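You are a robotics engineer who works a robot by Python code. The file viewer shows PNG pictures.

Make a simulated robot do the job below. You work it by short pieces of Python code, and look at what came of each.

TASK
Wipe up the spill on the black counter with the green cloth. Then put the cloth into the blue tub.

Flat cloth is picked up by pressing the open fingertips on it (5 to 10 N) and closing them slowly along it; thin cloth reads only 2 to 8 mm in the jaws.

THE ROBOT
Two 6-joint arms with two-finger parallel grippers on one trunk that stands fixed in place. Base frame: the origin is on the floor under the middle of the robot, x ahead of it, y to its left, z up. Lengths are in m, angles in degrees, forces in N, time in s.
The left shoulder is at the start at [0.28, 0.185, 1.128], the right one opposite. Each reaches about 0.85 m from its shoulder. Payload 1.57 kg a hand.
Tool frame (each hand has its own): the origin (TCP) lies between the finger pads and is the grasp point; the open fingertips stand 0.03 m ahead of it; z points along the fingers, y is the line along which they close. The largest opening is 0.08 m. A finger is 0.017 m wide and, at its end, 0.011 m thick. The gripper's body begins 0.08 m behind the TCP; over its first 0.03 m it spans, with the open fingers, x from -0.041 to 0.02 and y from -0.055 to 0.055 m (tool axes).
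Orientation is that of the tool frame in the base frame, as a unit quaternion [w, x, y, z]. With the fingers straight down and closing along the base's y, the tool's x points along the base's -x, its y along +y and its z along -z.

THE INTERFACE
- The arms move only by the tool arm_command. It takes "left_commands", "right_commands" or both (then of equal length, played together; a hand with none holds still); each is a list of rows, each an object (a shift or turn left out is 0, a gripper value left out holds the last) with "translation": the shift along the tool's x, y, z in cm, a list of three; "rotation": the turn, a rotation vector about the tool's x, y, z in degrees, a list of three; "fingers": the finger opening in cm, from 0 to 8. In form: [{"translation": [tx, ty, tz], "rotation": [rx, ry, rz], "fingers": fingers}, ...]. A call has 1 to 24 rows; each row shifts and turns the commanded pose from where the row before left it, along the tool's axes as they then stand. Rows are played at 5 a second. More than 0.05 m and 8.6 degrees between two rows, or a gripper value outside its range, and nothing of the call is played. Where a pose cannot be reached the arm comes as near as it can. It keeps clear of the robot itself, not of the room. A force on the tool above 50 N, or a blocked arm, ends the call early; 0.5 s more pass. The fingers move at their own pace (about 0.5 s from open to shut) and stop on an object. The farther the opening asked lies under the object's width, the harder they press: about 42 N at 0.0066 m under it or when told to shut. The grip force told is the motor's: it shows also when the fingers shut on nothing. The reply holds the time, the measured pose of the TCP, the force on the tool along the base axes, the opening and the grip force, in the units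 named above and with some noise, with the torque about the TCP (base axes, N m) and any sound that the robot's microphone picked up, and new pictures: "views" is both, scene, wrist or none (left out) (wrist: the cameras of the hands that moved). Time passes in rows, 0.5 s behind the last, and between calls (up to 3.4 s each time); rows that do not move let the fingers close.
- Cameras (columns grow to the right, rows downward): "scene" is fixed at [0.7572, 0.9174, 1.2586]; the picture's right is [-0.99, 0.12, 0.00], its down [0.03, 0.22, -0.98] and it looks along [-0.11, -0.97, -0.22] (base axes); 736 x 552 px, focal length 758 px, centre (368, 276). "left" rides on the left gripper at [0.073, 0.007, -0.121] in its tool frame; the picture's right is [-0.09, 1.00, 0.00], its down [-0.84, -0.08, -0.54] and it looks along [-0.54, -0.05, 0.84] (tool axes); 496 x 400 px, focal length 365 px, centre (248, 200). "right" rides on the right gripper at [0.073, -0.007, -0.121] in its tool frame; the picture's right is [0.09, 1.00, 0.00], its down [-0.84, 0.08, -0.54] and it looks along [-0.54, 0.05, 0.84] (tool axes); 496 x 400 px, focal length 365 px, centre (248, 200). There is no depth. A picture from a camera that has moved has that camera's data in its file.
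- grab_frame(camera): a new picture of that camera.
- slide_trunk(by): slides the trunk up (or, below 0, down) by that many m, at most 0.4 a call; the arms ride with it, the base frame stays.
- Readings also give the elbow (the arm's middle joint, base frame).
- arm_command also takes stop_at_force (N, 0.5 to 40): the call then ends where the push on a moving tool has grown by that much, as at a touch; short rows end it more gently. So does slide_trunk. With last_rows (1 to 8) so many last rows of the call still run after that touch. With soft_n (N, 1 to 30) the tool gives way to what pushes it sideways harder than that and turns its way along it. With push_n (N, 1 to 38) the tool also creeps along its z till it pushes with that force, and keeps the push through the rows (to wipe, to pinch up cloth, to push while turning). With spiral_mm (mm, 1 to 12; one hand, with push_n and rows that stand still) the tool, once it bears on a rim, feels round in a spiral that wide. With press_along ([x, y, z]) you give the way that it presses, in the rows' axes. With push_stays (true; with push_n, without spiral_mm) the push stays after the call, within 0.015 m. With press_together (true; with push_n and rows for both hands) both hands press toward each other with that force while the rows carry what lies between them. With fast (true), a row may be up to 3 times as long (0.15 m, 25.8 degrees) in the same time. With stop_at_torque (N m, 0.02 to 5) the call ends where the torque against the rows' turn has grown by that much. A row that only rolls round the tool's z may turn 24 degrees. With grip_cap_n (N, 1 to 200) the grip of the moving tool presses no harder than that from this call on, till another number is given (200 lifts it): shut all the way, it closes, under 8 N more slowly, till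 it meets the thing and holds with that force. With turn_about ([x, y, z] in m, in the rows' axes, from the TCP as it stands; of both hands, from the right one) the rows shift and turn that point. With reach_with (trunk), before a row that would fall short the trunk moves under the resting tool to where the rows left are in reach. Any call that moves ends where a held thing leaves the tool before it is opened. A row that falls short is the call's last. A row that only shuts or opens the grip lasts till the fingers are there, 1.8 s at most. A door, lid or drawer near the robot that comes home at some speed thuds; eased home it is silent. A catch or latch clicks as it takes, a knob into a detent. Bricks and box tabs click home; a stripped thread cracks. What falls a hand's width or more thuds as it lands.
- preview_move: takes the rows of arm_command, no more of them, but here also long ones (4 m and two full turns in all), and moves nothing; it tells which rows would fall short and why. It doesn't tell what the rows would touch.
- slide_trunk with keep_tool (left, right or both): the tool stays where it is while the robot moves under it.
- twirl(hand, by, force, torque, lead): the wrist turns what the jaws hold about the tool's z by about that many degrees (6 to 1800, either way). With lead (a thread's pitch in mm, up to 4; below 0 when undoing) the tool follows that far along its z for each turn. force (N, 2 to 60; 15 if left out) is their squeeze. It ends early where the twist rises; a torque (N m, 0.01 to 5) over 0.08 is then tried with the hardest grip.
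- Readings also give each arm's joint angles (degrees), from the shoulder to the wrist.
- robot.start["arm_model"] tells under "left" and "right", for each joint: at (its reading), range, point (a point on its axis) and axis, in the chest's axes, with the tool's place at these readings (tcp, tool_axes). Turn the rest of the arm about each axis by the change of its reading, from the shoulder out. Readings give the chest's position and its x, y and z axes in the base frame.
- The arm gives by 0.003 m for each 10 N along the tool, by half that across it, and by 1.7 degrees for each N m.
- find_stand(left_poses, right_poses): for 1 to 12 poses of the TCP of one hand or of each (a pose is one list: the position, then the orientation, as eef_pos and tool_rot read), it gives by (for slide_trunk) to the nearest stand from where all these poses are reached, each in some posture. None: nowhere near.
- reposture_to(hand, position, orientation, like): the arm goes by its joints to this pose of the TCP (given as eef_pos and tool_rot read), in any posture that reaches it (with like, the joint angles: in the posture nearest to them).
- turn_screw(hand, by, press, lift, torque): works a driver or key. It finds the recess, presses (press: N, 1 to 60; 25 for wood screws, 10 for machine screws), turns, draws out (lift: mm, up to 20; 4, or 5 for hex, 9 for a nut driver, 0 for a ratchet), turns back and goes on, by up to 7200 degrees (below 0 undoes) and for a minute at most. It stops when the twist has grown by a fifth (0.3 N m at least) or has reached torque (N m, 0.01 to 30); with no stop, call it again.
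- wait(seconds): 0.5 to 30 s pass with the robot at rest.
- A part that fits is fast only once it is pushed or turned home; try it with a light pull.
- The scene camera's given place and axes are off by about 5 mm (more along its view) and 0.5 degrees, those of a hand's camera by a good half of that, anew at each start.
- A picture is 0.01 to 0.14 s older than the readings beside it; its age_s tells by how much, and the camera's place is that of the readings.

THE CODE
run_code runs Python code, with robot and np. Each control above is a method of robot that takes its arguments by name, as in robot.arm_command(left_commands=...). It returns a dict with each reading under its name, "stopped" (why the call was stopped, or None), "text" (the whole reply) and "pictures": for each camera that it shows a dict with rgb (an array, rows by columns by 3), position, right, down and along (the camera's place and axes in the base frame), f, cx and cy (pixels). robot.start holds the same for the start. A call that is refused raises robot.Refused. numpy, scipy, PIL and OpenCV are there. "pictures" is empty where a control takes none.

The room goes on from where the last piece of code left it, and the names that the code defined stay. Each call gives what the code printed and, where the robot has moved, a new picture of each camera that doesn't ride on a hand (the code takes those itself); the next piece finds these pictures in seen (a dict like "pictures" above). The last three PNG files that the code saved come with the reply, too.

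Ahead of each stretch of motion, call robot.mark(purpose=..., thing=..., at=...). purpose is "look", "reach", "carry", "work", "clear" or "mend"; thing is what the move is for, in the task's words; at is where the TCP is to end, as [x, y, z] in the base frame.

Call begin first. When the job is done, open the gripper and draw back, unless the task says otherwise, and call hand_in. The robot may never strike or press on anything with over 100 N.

Request:
begin()

```text
The code runs in /workdir/runs/start0.
t: 0.0
left_eef_pos: [0.5316, 0.2975, 1.289]
left_tool_rot: [0.0, 0.0, 1.0, 0.0]
left_wrist_force: [0.5, 1.0, 0.9]
left_torque: [0.01, -0.03, 0.01]
left_width: 0.0798
left_finger_force: 0.1
left_joint angles: [24.0, -8.4, 0.0, 94.4, 0.0, 93.9, -24.0]
left_elbow: [0.2691, 0.1791, 1.4608]
right_eef_pos: [0.4913, -0.1326, 1.1535]
right_tool_rot: [-0.001, 0.0, 1.0, 0.0]
right_wrist_force: [1.0, 0.4, -1.5]
right_torque: [0.01, 0.0, -0.01]
right_width: 0.0799
right_finger_force: 0.1
right_joint angles: [-13.8, -17.8, 0.0, 129.3, 0.0, 68.6, 13.7]
right_elbow: [0.2149, -0.1998, 1.4545]
trunk travel left (down, up): [-0.723, 0.267]
chest position: [0.28, -0.0, 1.1271]
chest axes: [[1.0, 0.0, -0.0001], [0.0, 1.0, 0.0], [0.0001, 0.0, 1.0]]
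at 0 s; pictures: scene
```

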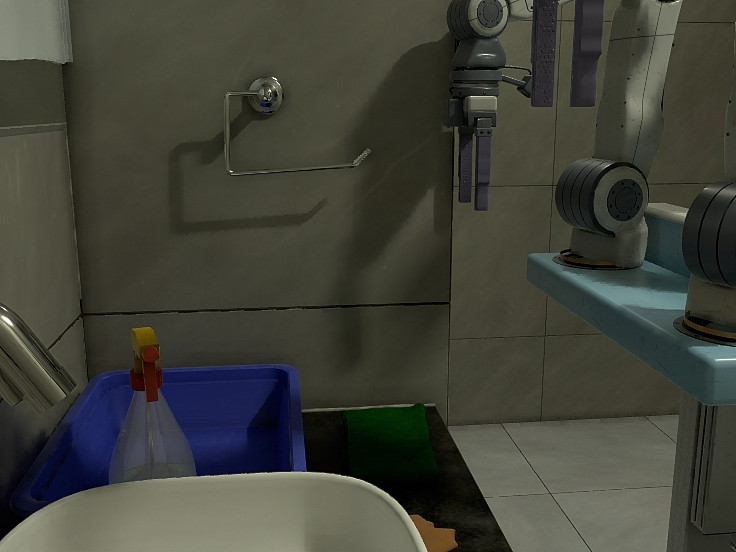

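```python
from PIL import Image
import json
print(robot.start.keys())
print(robot.start['text'])
print(robot.start['arm_model'])
P={}
for c in ['scene','left','right']:
    r=robot.grab_frame(camera=c)
    p=r['pictures'][c]; P[c]=p
    print(c,{k:v for k,v in p.items() if k!='rgb'})
    im=Image.fromarray(p['rgb']); im=im.resize((im.width*2,im.height*2),Image.LANCZOS); im.save(c+'.png')
```

```text
dict_keys(['stopped', 'text', 't', 'left_eef_pos', 'left_tool_rot', 'left_wrist_force', 'left_torque', 'left_width', 'left_finger_force', 'left_joint angles', 'left_elbow', 'right_eef_pos', 'right_tool_rot', 'right_wrist_force', 'right_torque', 'right_width', 'right_finger_force', 'right_joint angles', 'right_elbow', 'trunk travel left (down, up)', 'chest position', 'chest axes', 'pictures', 'arm_model'])
t: 0.0
left_eef_pos: [0.5316, 0.2975, 1.289]
left_tool_rot: [0.0, 0.0, 1.0, 0.0]
left_wrist_force: [0.5, 1.0, 0.9]
left_torque: [0.01, -0.03, 0.01]
left_width: 0.0798
left_finger_force: 0.1
left_joint angles: [24.0, -8.4, 0.0, 94.4, 0.0, 93.9, -24.0]
left_elbow: [0.2691, 0.1791, 1.4608]
right_eef_pos: [0.4913, -0.1326, 1.1535]
right_tool_rot: [-0.001, 0.0, 1.0, 0.0]
right_wrist_force: [1.0, 0.4, -1.5]
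right_torque: [0.01, 0.0, -0.01]
right_width: 0.0799
right_finger_force: 0.1
right_joint angles: [-13.8, -17.8, 0.0, 129.3, 0.0, 68.6, 13.7]
right_elbow: [0.2149, -0.1998, 1.4545]
trunk travel left (down, up): [-0.723, 0.267]
chest position: [0.28, -0.0, 1.1271]
chest axes: [[1.0, 0.0, -0.0001], [0.0, 1.0, 0.0], [0.0001, 0.0, 1.0]]
{'left': {'at': [24.0, -8.37, 0.0, 94.45, -0.01, 93.92, -24.0], 'range': [[-112.0, 112.0], [-18.0, 155.0], [0.0, 0.0], [2.0, 147.0], [-164.0, 164.0], [-115.0, 115.0], [-172.0, 172.0]], 'point': [[-0.0001, 0.185, -0.0999], [-0.0001, 0.185, 0.0001], [-0.0132, 0.1792, 0.0976], [-0.0117, 0.1798, 0.3304], [0.0711, 0.2167, 0.3722], [0.2517, 0.2971, 0.3857], [0.2517, 0.2971, 0.3157]], 'axis': [[-0.0001, 0.0, 1.0], [-0.4067, 0.9135, 0.0], [0.0, 0.0, 0.0], [-0.4067, 0.9135, 0.0], [-0.9114, -0.4058, -0.0685], [-0.4067, 0.9135, 0.0001], [-0.0001, -0.0001, 1.0]], 'slides': [False, False, False, False, False, False, False], 'tcp': [0.2517, 0.2971, 0.1607], 'tool_axes': [[-1.0, 0.0, -0.0001], [0.0, 1.0, 0.0001], [0.0001, 0.0001, -1.0]]}, 'right': {'at': [-13.77, -17.76, 0.0, 129.3, 0.02, 68.64, 13.72], 'range': [[-112.0, 112.0], [-18.0, 155.0], [0.0, 0.0], [2.0, 147.0], [-164.0, 164.0], [-115.0, 115.0], [-172.0, 172.0]], 'point': [[-0.0001, -0.185, -0.0999], [-0.0001, -0.185, 0.0001], [-0.0293, -0.1922, 0.094], [-0.0646, -0.2008, 0.3239], [0.0323, -0.1771, 0.3227], [0.2113, -0.1332, 0.2499], [0.2111, -0.1332, 0.1799]], 'axis': [[0.0001, 0.0, -1.0], [-0.2381, 0.9712, 0.0], [0.0, 0.0, 0.0], [-0.2381, 0.9712, 0.0], [0.9034, 0.2215, -0.3671], [-0.238, 0.9713, 0.0003], [-0.0031, -0.0005, -1.0]], 'slides': [False, False, False, False, False, False, False], 'tcp': [0.2106, -0.1333, 0.0249], 'tool_axes': [[-1.0, -0.0008, 0.0031], [-0.0008, 1.0, -0.0005], [-0.0031,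 -0.0005, -1.0]]}}
scene {'position': array([0.7572, 0.9174, 1.2586]), 'right': array([-0.9931,  0.1169,  0.    ]), 'down': array([ 0.0254,  0.2154, -0.9762]), 'along': array([-0.1142, -0.9695, -0.2169]), 'f': 758.3, 'cx': 368.0, 'cy': 276.0, 'age_s': 0.031}
left {'position': array([0.4591, 0.3042, 1.4101]), 'right': array([ 0.0912,  0.9959, -0.    ]), 'down': array([ 0.8368, -0.0765,  0.5421]), 'along': array([ 0.5399, -0.0494, -0.8403]), 'f': 365.4, 'cx': 248.0, 'cy': 200.0, 'age_s': 0.046}
right {'position': array([ 0.4184, -0.1398,  1.2748]), 'right': array([-0.0942,  0.9956,  0.0012]), 'down': array([0.8382, 0.0787, 0.5397]), 'along': array([ 0.5372,  0.0519, -0.8418]), 'f': 365.4, 'cx': 248.0, 'cy': 200.0, 'age_s': 0.028}
at 0 s; pictures: scene.png, left.png, right.png
```

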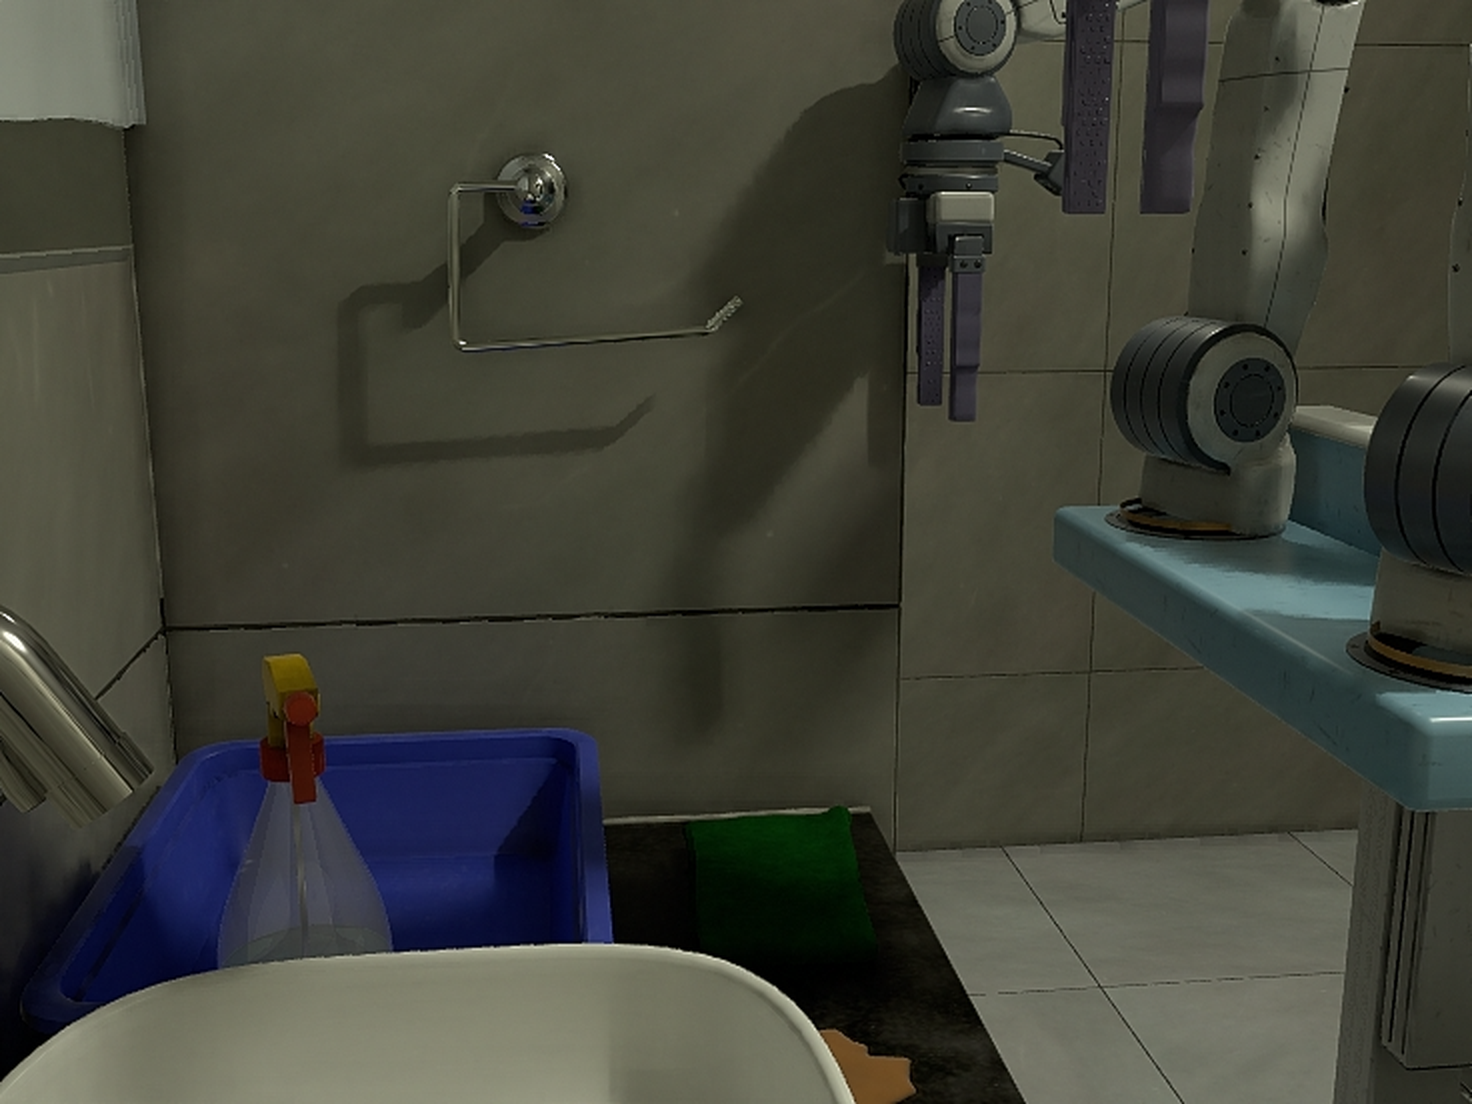

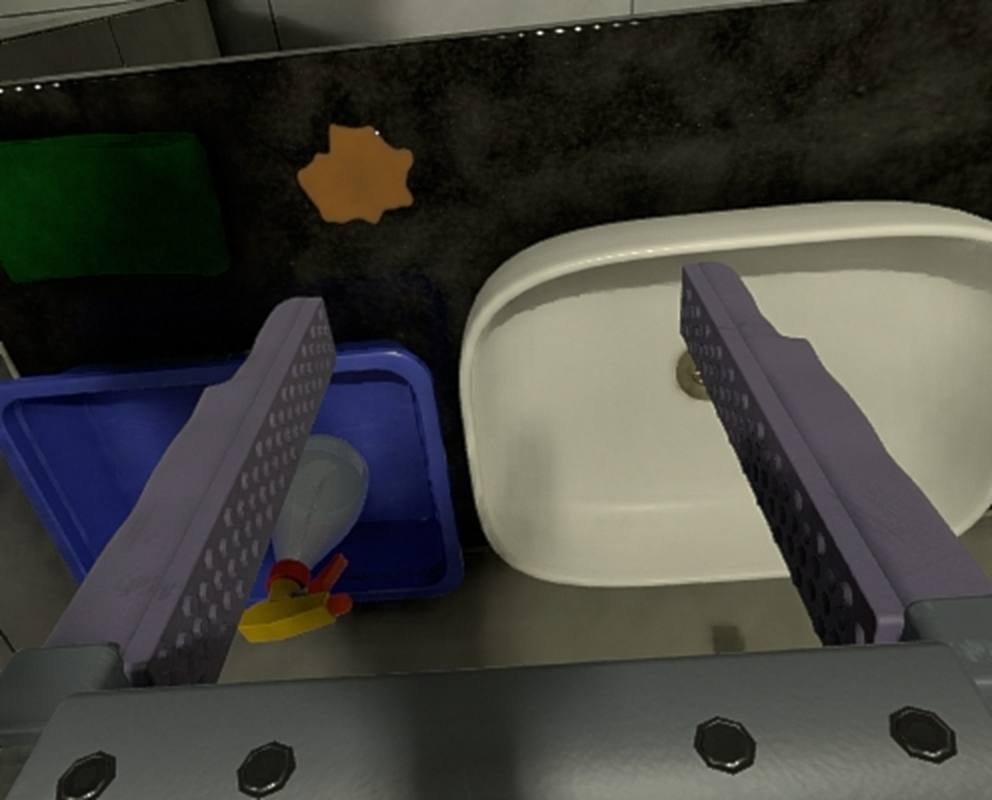

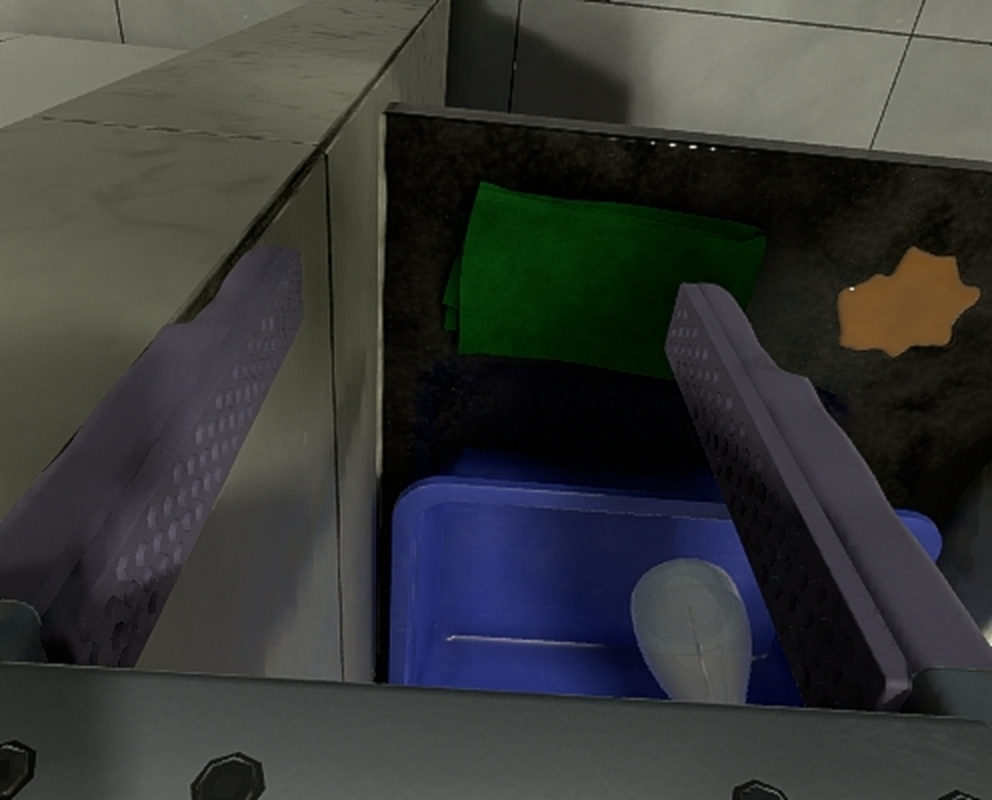

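```python
import cv2
def ray(p,u,v):
    d=p['along']+p['right']*(u-p['cx'])/p['f']+p['down']*(v-p['cy'])/p['f']
    return np.array(p['position']),d/np.linalg.norm(d)
def tri(obs):
    A=np.zeros((3,3));b=np.zeros(3);rs=[]
    for p,u,v in obs:
        o,d=ray(p,u,v);M=np.eye(3)-np.outer(d,d);A+=M;b+=M@o;rs.append((o,M))
    x=np.linalg.solve(A,b)
    return x.round(4),[round(float(np.linalg.norm(M@(x-o))),4) for o,M in rs]
def onz(p,u,v,z):
    o,d=ray(p,u,v);return (o+d*(z-o[2])/d[2]).round(4)
def proj(p,x):
    d=np.array(x)-p['position'];z=d@p['along']
    return np.array([p['cx']+p['f']*(d@p['right'])/z,p['cy']+p['f']*(d@p['down'])/z])
def spillmask(p):
    a=p['rgb'].astype(int)
    return (a[...,0]>90)&(a[...,0]>a[...,1]*1.25)&(a[...,1]>a[...,2]*1.5)&(a[...,0]<a[...,1]*2.1)
cs={}
for c in ['left','right']:
    m=spillmask(P[c]).astype(np.uint8)
    n,l,s,ce=cv2.connectedComponentsWithStats(m)
    i=1+np.argmax(s[1:,4]);cs[c]=ce[i];print(c,s[i],ce[i])
print(tri([(P[c],*cs[c]) for c in cs]))
def crop(p,box,s,name,g=0.6):
    a=(255*(p['rgb']/255.)**g).astype(np.uint8)
    im=Image.fromarray(a).crop(box);im=im.resize((im.width*s,im.height*s),Image.BICUBIC);im.save(name)
crop(P['scene'],(280,380,520,552),5,'a.png')
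crop(P['left'],(0,20,240,200),5,'b.png')
crop(P['right'],(190,40,496,260),4,'c.png')
```

```text
left [ 149   63   57   48 1883] [178.17472119  87.67711099]
right [ 420  125   69   52 2313] [452.31949849 152.31041937]
(array([0.6176, 0.1733, 0.7978]), [0.0027, 0.0027])
at 0 s; pictures: a.png, b.png, c.png
```

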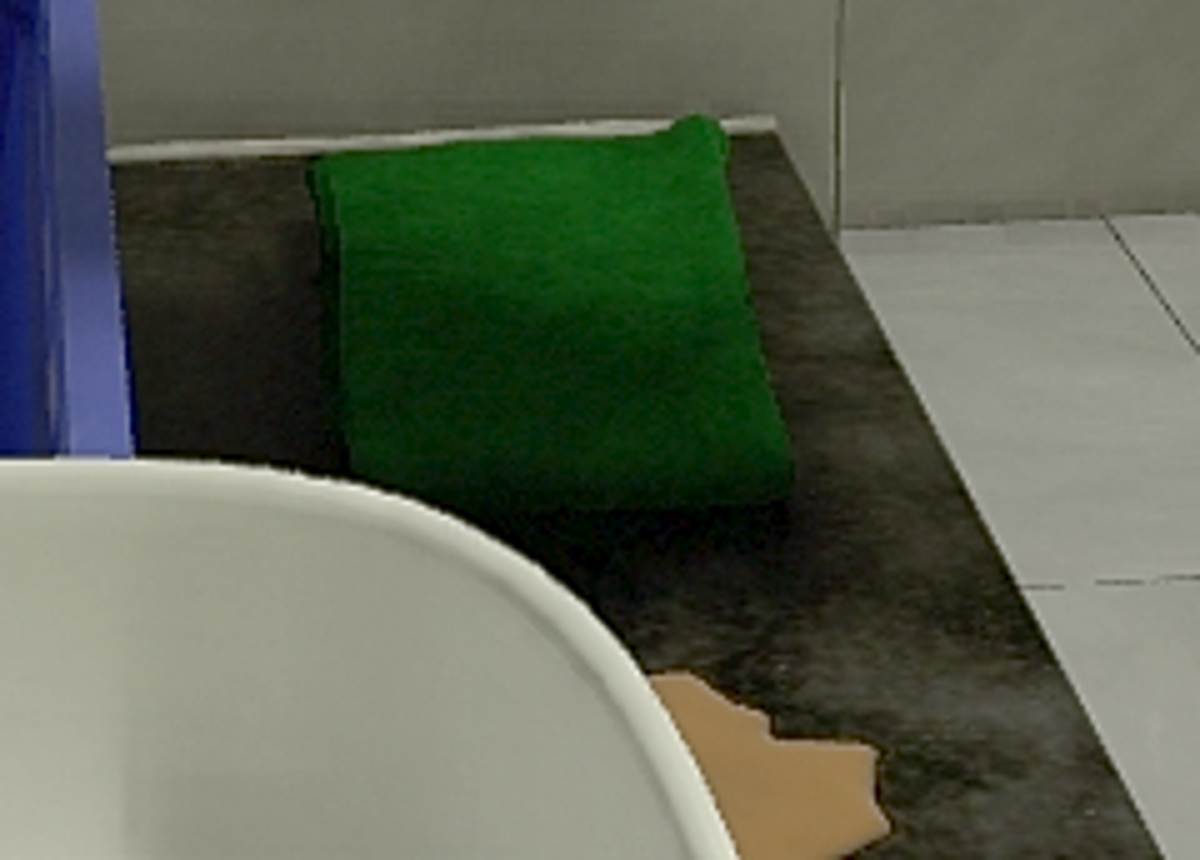

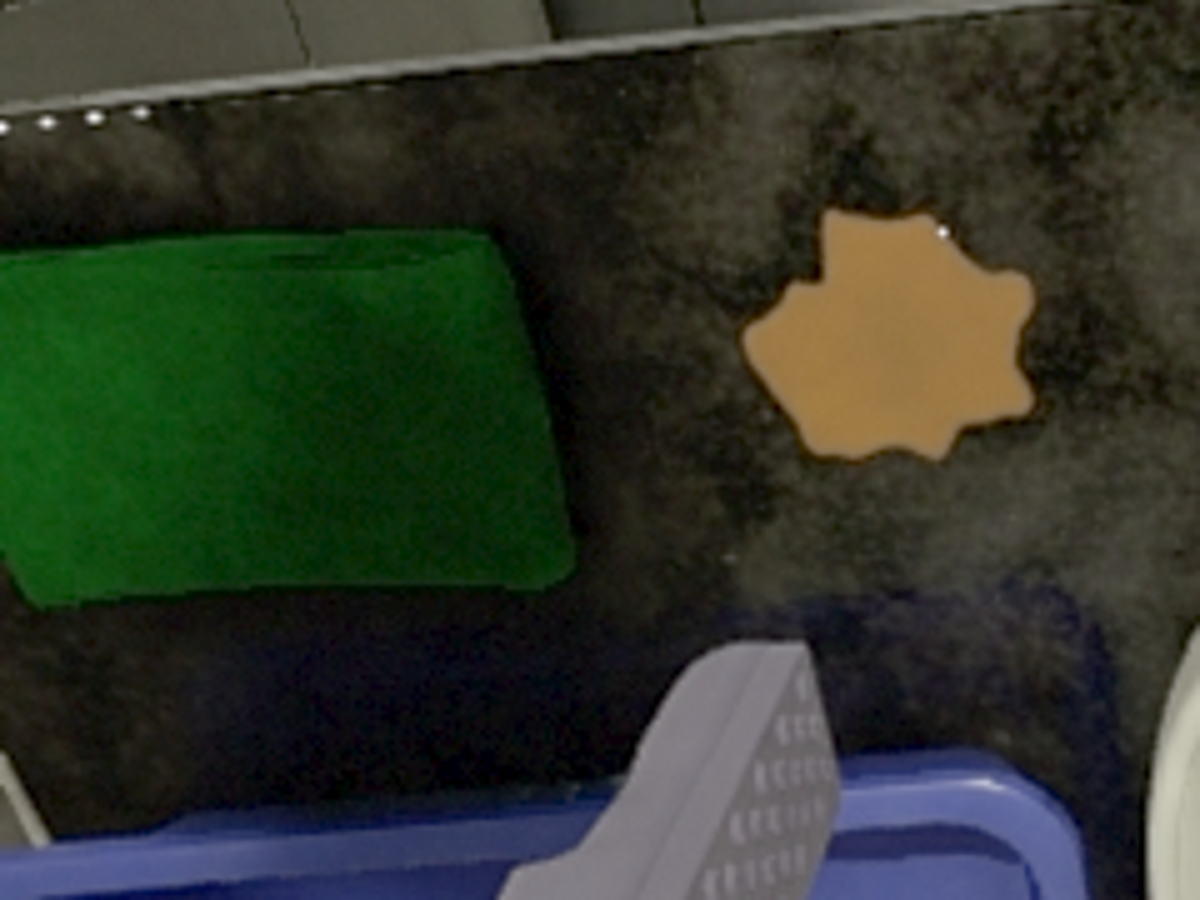

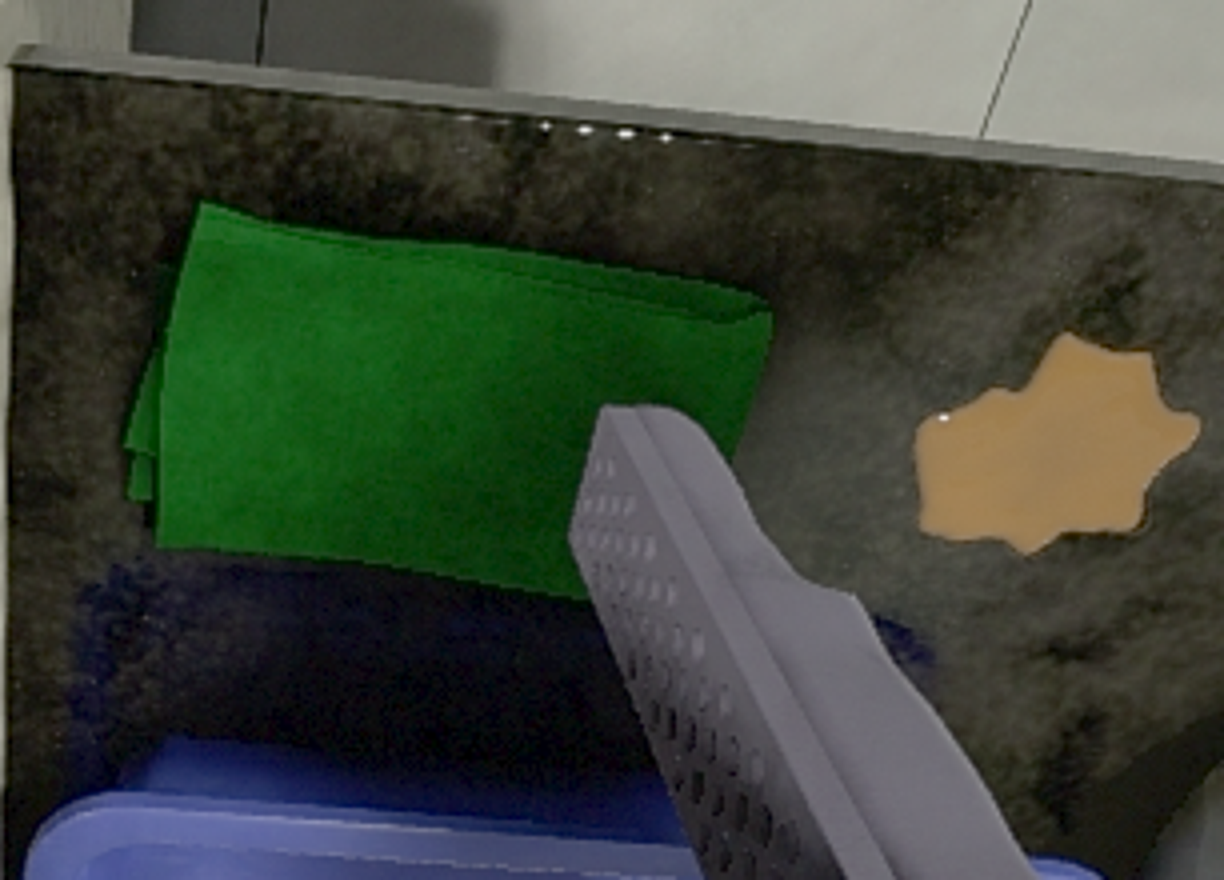

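```python
S,L,R=P['scene'],P['left'],P['right']
sa=lambda u,v:(S,280+u/5,380+v/5)
lb=lambda u,v:(L,u/5,20+v/5)
rc=lambda u,v:(R,190+u/4,40+v/4)
print('spill corner1',tri([sa(875,747),lb(828,210),rc(1066,333)]))
print('spill corner2',tri([sa(890,828),lb(930,213),rc(1150,353)]))
print('spill notch',tri([sa(772,737),lb(820,282),rc(1022,392)]))
print('counter corner',tri([sa(775,130),rc(15,68)]))
print('cloth near-left',tri([sa(792,470),lb(495,245),rc(770,315)]))
print('cloth near-right',tri([sa(712,120),rc(201,205)]))
print('cloth far-right',tri([sa(325,157),lb(35,608),rc(157,546)]))
print('cloth far-left',onz(*lb(570,580),0.815))
print('bottle nozzle',tri([(S,150,355),(L,171,302)]))
print('bottle neck',tri([(S,146,380),(L,144,287)]))
for z in [0.88,0.90,0.92,0.94]:
    print(z,'tub near-right corner', onz(S,296,367,z),onz(R,203,243,z),'near-left',onz(L,207,176,z),onz(R,466,259,z), 'far-left',onz(L,229,295,z),onz(S,12,505,z),'far right',onz(S,98,373,z))
for z in [0.9,0.93,0.96]:
    print(z,'basin',onz(L,230,185,z),onz(L,250,135,z),onz(L,320,115,z))
def top(p,z,x0=0.48,x1=1.1,y0=-0.25,y1=0.45,s=1500):
    xs=np.arange(x1,x0,-1/s);ys=np.arange(y1,y0,-1/s)
    Y,X=np.meshgrid(ys,xs);D=np.stack([X,Y,np.full_like(X,z)],-1)-p['position']
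    Z=D@p['along'];U=p['cx']+p['f']*(D@p['right'])/Z;V=p['cy']+p['f']*(D@p['down'])/Z
    a=(255*(p['rgb']/255.)**0.65).astype(np.uint8)
    im=cv2.remap(a,U.astype(np.float32),V.astype(np.float32),cv2.INTER_LINEAR)
    for x in np.arange(np.ceil(x0*20)/20,x1,0.05):
        r=int((x1-x)*s);cv2.line(im,(0,r),(im.shape[1],r),(120,120,120),1);cv2.putText(im,'%.2f'%x,(0,r-2),0,0.45,(255,255,0),1)
    for y in np.arange(np.ceil(y0*20)/20,y1,0.05):
        c=int((y1-y)*s);cv2.line(im,(c,0),(c,im.shape[0]),(120,120,120),1);cv2.putText(im,'%.2f'%y,(c,12),0,0.45,(255,255,0),1)
    return im
Image.fromarray(top(L,0.80)).save('a.png');Image.fromarray(top(R,0.80)).save('b.png');Image.fromarray(top(L,0.91)).save('c.png')
```

```text
spill corner1 (array([0.5735, 0.1624, 0.7968]), [0.004, 0.0051, 0.0011])
spill corner2 (array([0.5777, 0.1945, 0.7966]), [0.0039, 0.0048, 0.001])
spill notch (array([0.5956, 0.1553, 0.797 ]), [0.0041, 0.0051, 0.001])
counter corner (array([ 0.5193, -0.1973,  0.7945]), [0.0009, 0.0009])
cloth near-left (array([0.5717, 0.0559, 0.8092]), [0.0051, 0.005, 0.0015])
cloth near-right (array([ 0.5498, -0.1367,  0.8232]), [0.0009, 0.0009])
cloth far-right (array([ 0.6733, -0.1397,  0.8177]), [0.0062, 0.0066, 0.0024])
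cloth far-left [0.6881 0.0489 0.815 ]
bottle nozzle (array([0.8961, 0.1414, 1.0081]), [0.0021, 0.0021])
bottle neck (array([0.912 , 0.0812, 0.9578]), [0.0004, 0.0004])
0.88 tub near-right corner [ 0.7381 -0.1647  0.88  ] [ 0.7468 -0.171   0.88  ] near-left [0.7464 0.2097 0.88  ] [0.7411 0.2051 0.88  ] far-left [1.0296 0.2124 0.88  ] [1.0233 0.2076 0.88  ] far right [ 1.026  -0.1722  0.88  ]
0.9 tub near-right corner [ 0.7391 -0.1075  0.9   ] [ 0.7301 -0.1694  0.9   ] near-left [0.7356 0.2133 0.9   ] [0.7248 0.1876 0.9   ] far-left [1.0081 0.2159 0.9   ] [1.0093 0.2451 0.9   ] far right [ 1.0118 -0.1146  0.9   ]
0.92 tub near-right corner [ 0.7401 -0.0504  0.92  ] [ 0.7135 -0.1678  0.92  ] near-left [0.7247 0.2168 0.92  ] [0.7084 0.1701 0.92  ] far-left [0.9866 0.2194 0.92  ] [0.9952 0.2826 0.92  ] far right [ 0.9976 -0.057   0.92  ]
0.94 tub near-right corner [0.7411 0.0068 0.94  ] [ 0.6969 -0.1662  0.94  ] near-left [0.7139 0.2204 0.94  ] [0.6921 0.1527 0.94  ] far-left [0.9651 0.2228 0.94  ] [0.9812 0.3201 0.94  ] far right [9.834e-01 5.000e-04 9.400e-01]
0.9 basin [0.7554 0.2478 0.9   ] [0.6723 0.2877 0.9   ] [0.6508 0.3911 0.9   ]
0.93 basin [0.738  0.2511 0.93  ] [0.6598 0.2886 0.93  ] [0.6395 0.386  0.93  ]
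0.96 basin [0.7206 0.2545 0.96  ] [0.6472 0.2896 0.96  ] [0.6283 0.3809 0.96  ]
at 0 s; pictures: a.png, b.png, c.png
```

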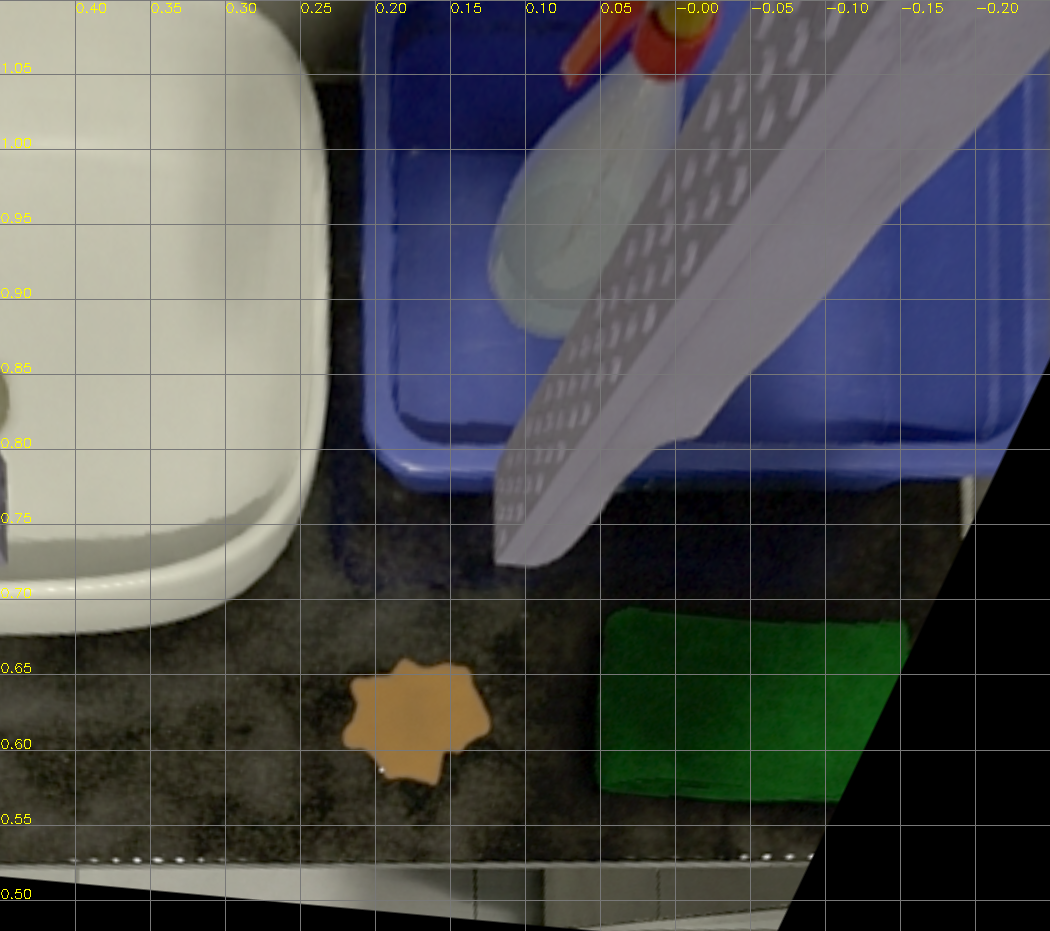

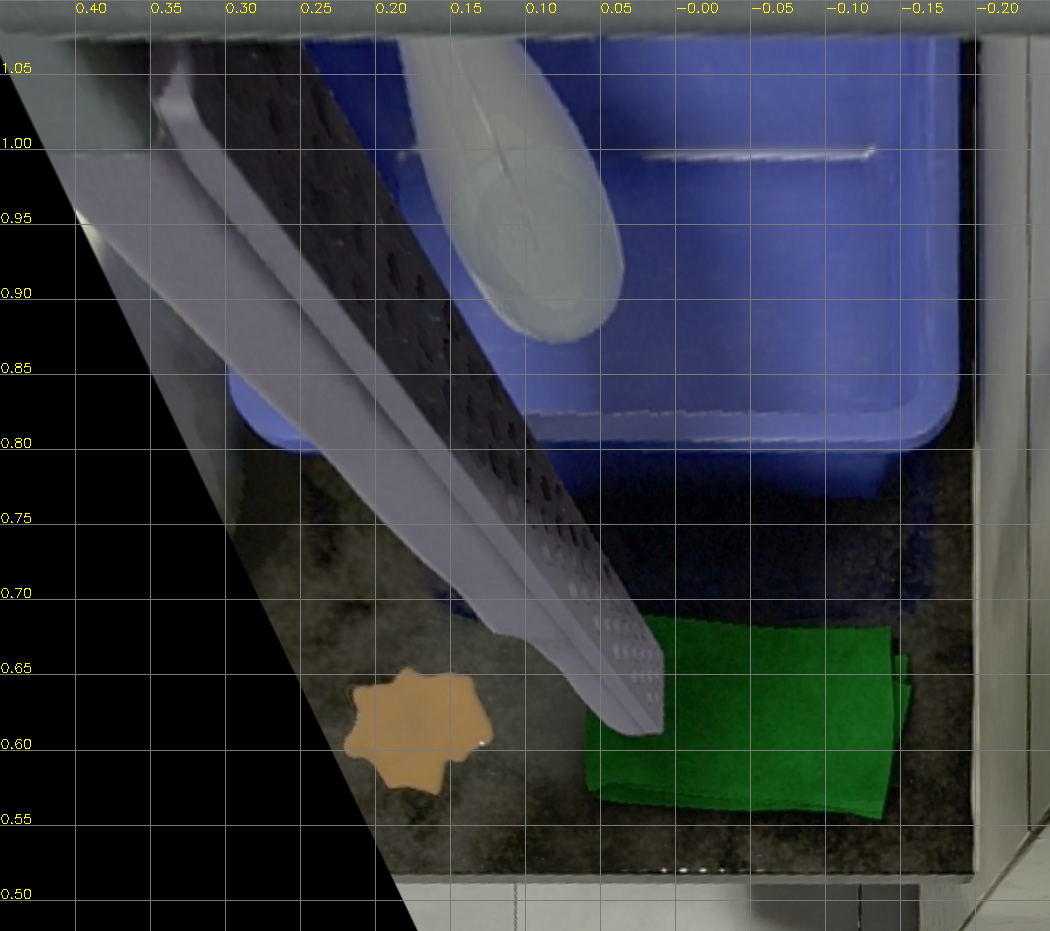

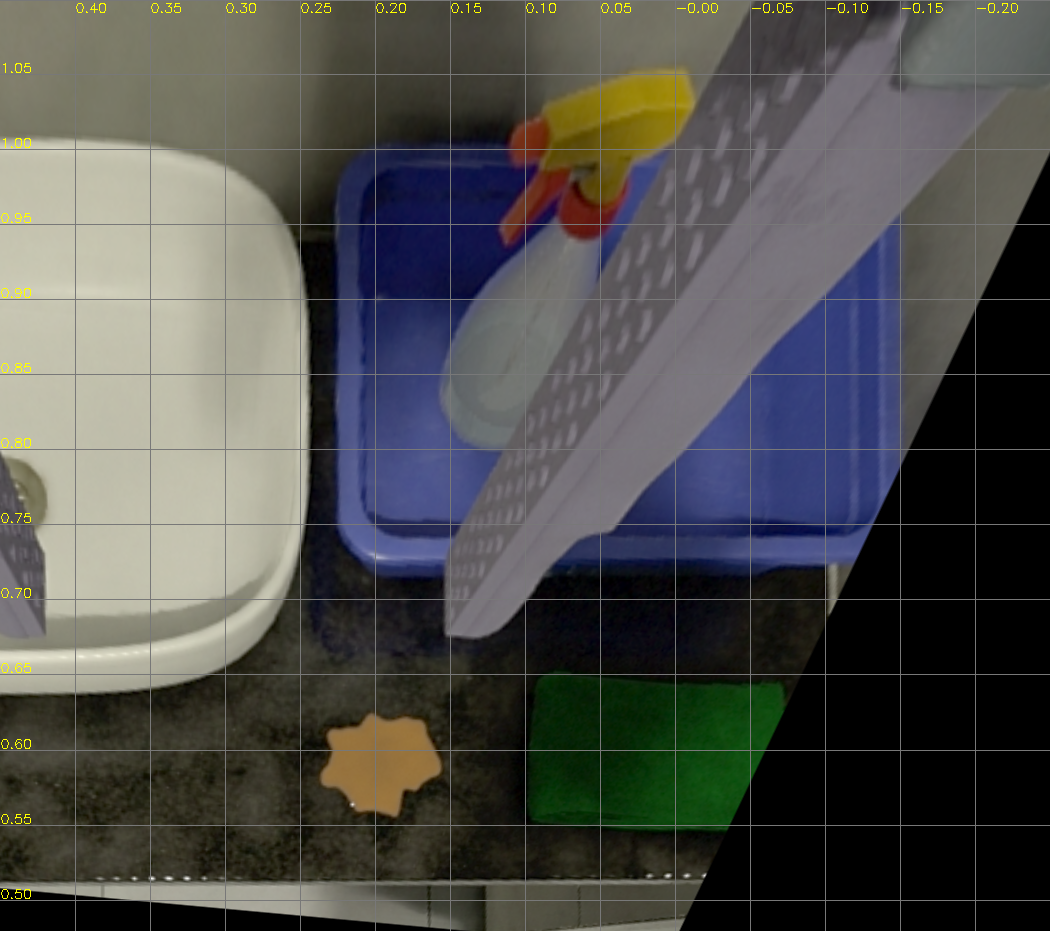

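```python
from scipy.spatial.transform import Rotation as Rot, Slerp
from scipy.interpolate import CubicSpline
def q2R(q): return Rot.from_quat([q[1],q[2],q[3],q[0]])
def R2q(r):
    q=r.as_quat();return [float(q[3]),float(q[0]),float(q[1]),float(q[2])]
DOWN=q2R([0,0,1,0])
def ori(yaw=0,tilt=0):
    # tilt>0: fingers lean outward (+x before yaw)
    return Rot.from_euler('z',yaw,degrees=True)*Rot.from_euler('y',-tilt,degrees=True)*DOWN
def rows_from(p0,r0,ps,rs,fs=None):
    out=[];p=np.array(p0,float);r=r0
    for i,(pp,rr) in enumerate(zip(ps,rs)):
        row={'translation':(r.inv().apply(np.array(pp)-p)*100).tolist(),'rotation':(r.inv()*rr).as_rotvec(degrees=True).tolist()}
        if fs is not None and fs[i] is not None: row['fingers']=float(fs[i])
        out.append(row);p=np.array(pp,float);r=rr
    return out
def bez(cp,n=400):
    from math import comb
    cp=np.array(cp,float);k=len(cp)-1;t=np.linspace(0,1,n)[:,None]
    return sum(comb(k,i)*t**i*(1-t)**(k-i)*cp[i] for i in range(k+1))
def ease(n,a=3,b=3):
    v=np.array([min(1,(i+0.7)/a if a else 1,(n-i-0.3)/b if b else 1) for i in range(n)]);return np.cumsum(v)/v.sum()
def along(curve,s):
    d=np.r_[0,np.cumsum(np.linalg.norm(np.diff(curve,axis=0),axis=1))]
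    return np.stack([np.interp(s*d[-1],d,curve[:,k]) for k in range(3)],1)
def slerp(r0,r1,s):
    sl=Slerp([0,1],Rot.concatenate([r0,r1]));return [sl(min(1,max(0,x))) for x in s]
def pose(r): return np.array(r['left_eef_pos']),q2R(r['left_tool_rot'])
def brief(r):
    for k in ['t','stopped','left_eef_pos','left_tool_rot','left_wrist_force','left_torque','left_width','left_finger_force','left_joint angles','left_elbow','chest position']: print(k,r.get(k))
def ony(p,u,v,y):
    o,d=ray(p,u,v);return (o+d*(y-o[1])/d[1]).round(3)
print('holder',ony(S,266,95,-0.2),ony(S,228,94,-0.15),ony(S,229,173,-0.15),ony(S,369,151,-0.15),'wall corner',ony(S,450,300,-0.2),'basin rim',ony(S,300,474,0.25))
last=robot.grab_frame(camera='left')
p0,r0=pose(robot.start)
G=np.array([0.623,-0.028,0.872])
s=ease(17,3,4)
ps=along(bez([p0,[0.59,0.10,1.13],[G[0],G[1],1.02],G]),s);rs=slerp(r0,ori(-3),s)
rows=rows_from(p0,r0,ps,rs)
print(max(np.linalg.norm(r['translation']) for r in rows))
print(robot.preview_move(left_commands=rows)['text'])
ps2=[G,[0.623,-0.028,0.83],[0.60,0.22,0.83],[0.635,0.21,0.83],[0.635,0.08,0.83],[0.64,0.05,1.1],[0.85,-0.055,1.12],[0.85,-0.055,0.92]]
rs2=[ori(-3),ori(-3),ori(0),ori(20),ori(0),ori(-10,10),ori(-22,35),ori(-22,25)]
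print(robot.preview_move(left_commands=rows_from(p0,r0,ps2,rs2))['text'])
```

```text
holder [ 0.772 -0.2    1.276] [ 0.822 -0.15   1.276] [ 0.825 -0.15   1.17 ] [ 0.63  -0.15   1.199] wall corner [ 0.498 -0.2    0.967] basin rim [0.744 0.25  0.918]
3.994307469792925
every row is in reach
every row is in reach
at 0 s; pictures: scene
```

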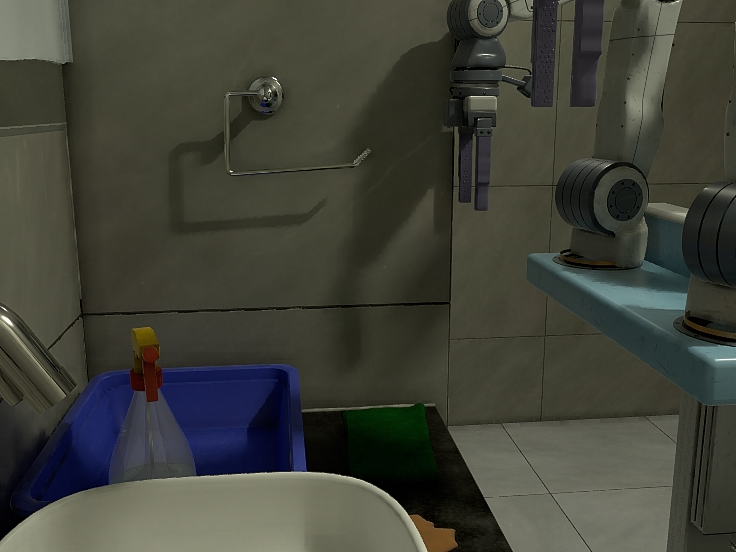

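```python
robot.mark(purpose='reach',thing='green cloth',at=[0.623,-0.028,0.835])
last=robot.arm_command(left_commands=rows)
brief(last)
def look(g=0.7):
    global Q
    Q={c:robot.grab_frame(camera=c)['pictures'][c] for c in ['scene','left','right']}
    crop(Q['left'],(0,0,496,400),2,'a.png',g);crop(Q['right'],(0,0,496,400),2,'b.png',g);crop(Q['scene'],(240,312,560,552),3,'c.png',g)
look()
```

```text
t 4.0
stopped None
left_eef_pos [0.6217, -0.0281, 0.8716]
left_tool_rot [0.0, 0.027, 1.0, -0.001]
left_wrist_force [-0.4, 1.0, -0.2]
left_torque [0.02, 0.05, -0.02]
left_width 0.0798
left_finger_force 0.0
left_joint angles [-32.0, 42.6, 0.0, 112.4, 0.2, 25.0, 28.7]
left_elbow [0.4897, 0.0542, 1.3445]
chest position [0.28, -0.0, 1.1271]
at 4 s; pictures: scene, a.png, b.png, c.png
```

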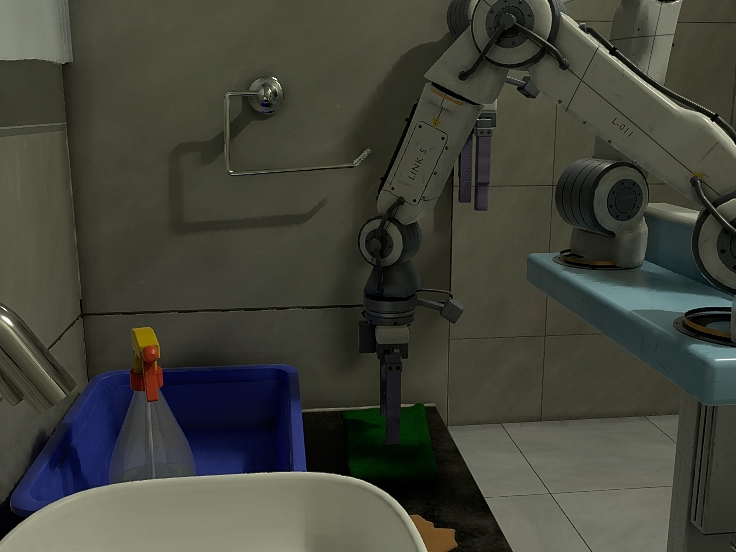

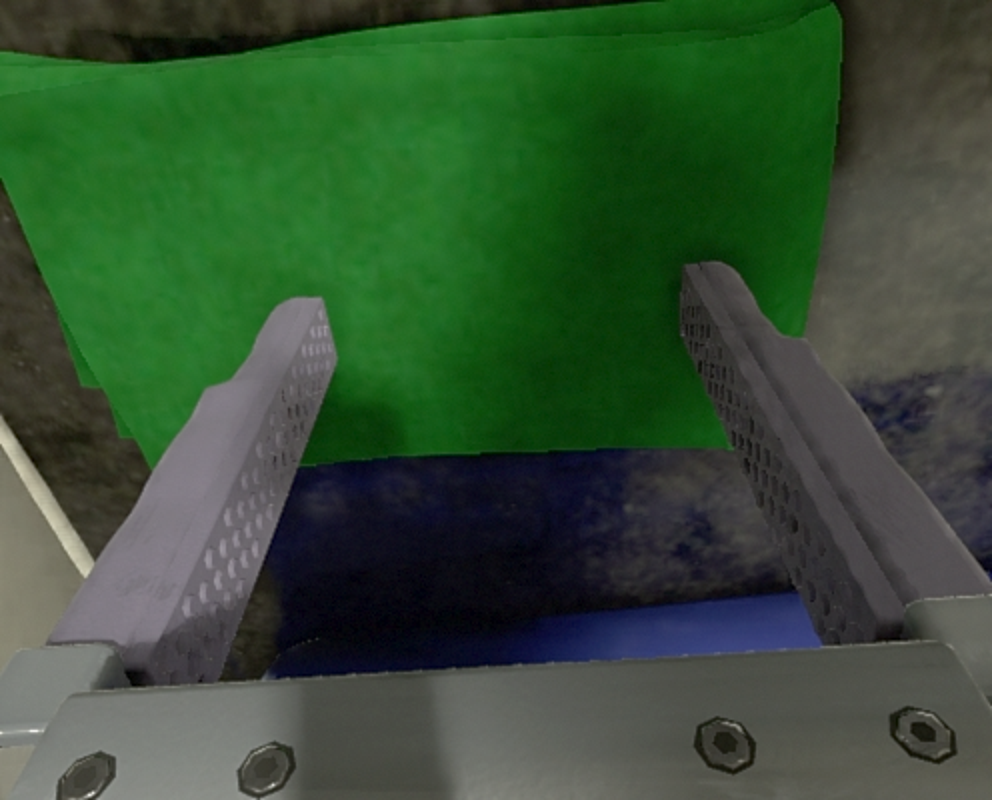

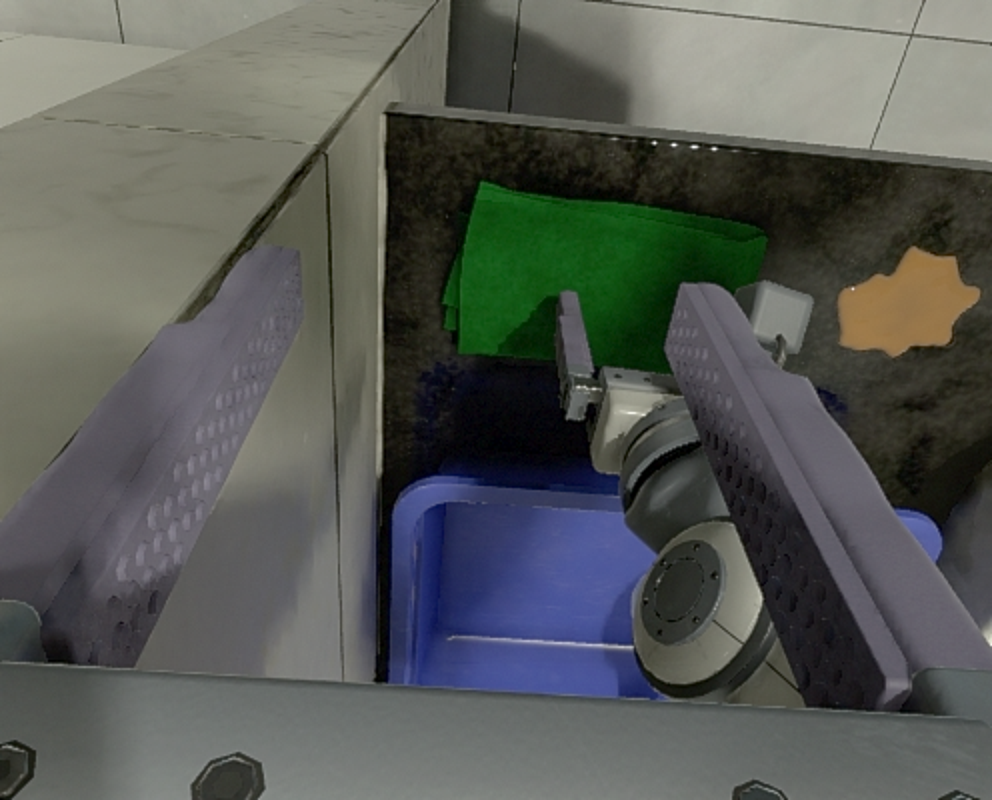

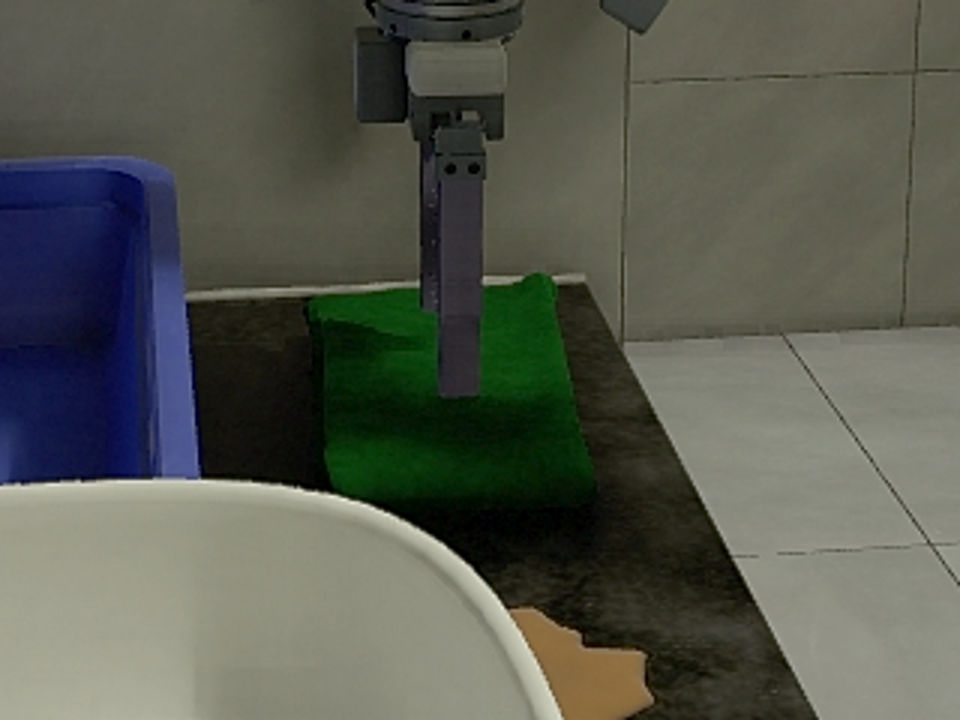

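```python
rows=[{'translation':[0,0,d]} for d in [0.8,0.8,0.6,0.3]]+[{} for _ in range(6)]
rows=[r if r else {'translation':[0,0,0]} for r in rows]
last=robot.arm_command(left_commands=rows,push_n=8)
print(last['text'])
if 5<last['left_wrist_force'][2]<12 and not last['stopped']:
    rows=[{'fingers':float(f)} for f in np.linspace(7.4,0,13)]
    last=robot.arm_command(left_commands=rows,push_n=8)
    print(last['text'])
look()
```

```text
t: 6.2
left_eef_pos: [0.6235, -0.0295, 0.8438]
left_tool_rot: [0.0, 0.027, 1.0, 0.0]
left_wrist_force: [-1.6, 1.1, 8.1]
left_mean force: [-1.28, 1.34, 10.88]
left_torque: [0.03, 0.06, 0.01]
left_width: 0.0797
left_finger_force: 0.0
left_joint angles: [-32.0, 46.9, 0.0, 111.5, 0.1, 21.7, 28.8]
left_elbow: [0.5032, 0.0461, 1.3294]
right_eef_pos: [0.4911, -0.1326, 1.1534]
right_tool_rot: [-0.001, 0.0, 1.0, 0.0]
right_wrist_force: [-0.1, -0.3, 0.0]
right_mean force: [0.06, -0.13, 0.25]
right_torque: [0.0, 0.02, -0.01]
right_width: 0.0799
right_finger_force: 0.0
right_joint angles: [-13.8, -17.7, 0.0, 129.3, 0.0, 68.6, 13.7]
right_elbow: [0.2149, -0.1998, 1.4545]
left joints allow a turn about the tool's z of: [200.0, -140.0]
trunk travel left (down, up): [-0.723, 0.267]
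chest position: [0.2797, -0.0, 1.1271]
chest axes: [[1.0, 0.0, 0.0002], [0.0, 1.0, 0.0], [-0.0002, 0.0, 1.0]]
t: 9.3
left_eef_pos: [0.6225, -0.0299, 0.8454]
left_tool_rot: [0.002, 0.026, 1.0, 0.001]
left_wrist_force: [0.1, 0.1, 8.7]
left_mean force: [-0.22, -0.04, 8.68]
left_torque: [0.0, 0.0, -0.04]
left_width: 0.0191
left_finger_force: 42.0
left_joint angles: [-32.1, 46.6, 0.0, 111.7, -0.4, 21.5, 29.5]
left_elbow: [0.5004, 0.046, 1.3291]
right_eef_pos: [0.4911, -0.1326, 1.1534]
right_tool_rot: [-0.001, -0.001, 1.0, 0.0]
right_wrist_force: [-0.4, 0.2, 0.3]
right_mean force: [-0.04, -0.07, 0.06]
right_torque: [0.01, 0.01, -0.01]
right_width: 0.0799
right_finger_force: 0.0
right_joint angles: [-13.8, -17.7, 0.0, 129.3, 0.0, 68.6, 13.7]
right_elbow: [0.2149, -0.1998, 1.4545]
left joints allow a turn about the tool's z of: [200.0, -140.0]
trunk travel left (down, up): [-0.723, 0.267]
chest position: [0.2798, -0.0, 1.1271]
chest axes: [[1.0, 0.0, 0.0001], [0.0, 1.0, 0.0], [-0.0001, 0.0, 1.0]]
at 9 s; pictures: scene, a.png, b.png, c.png
```

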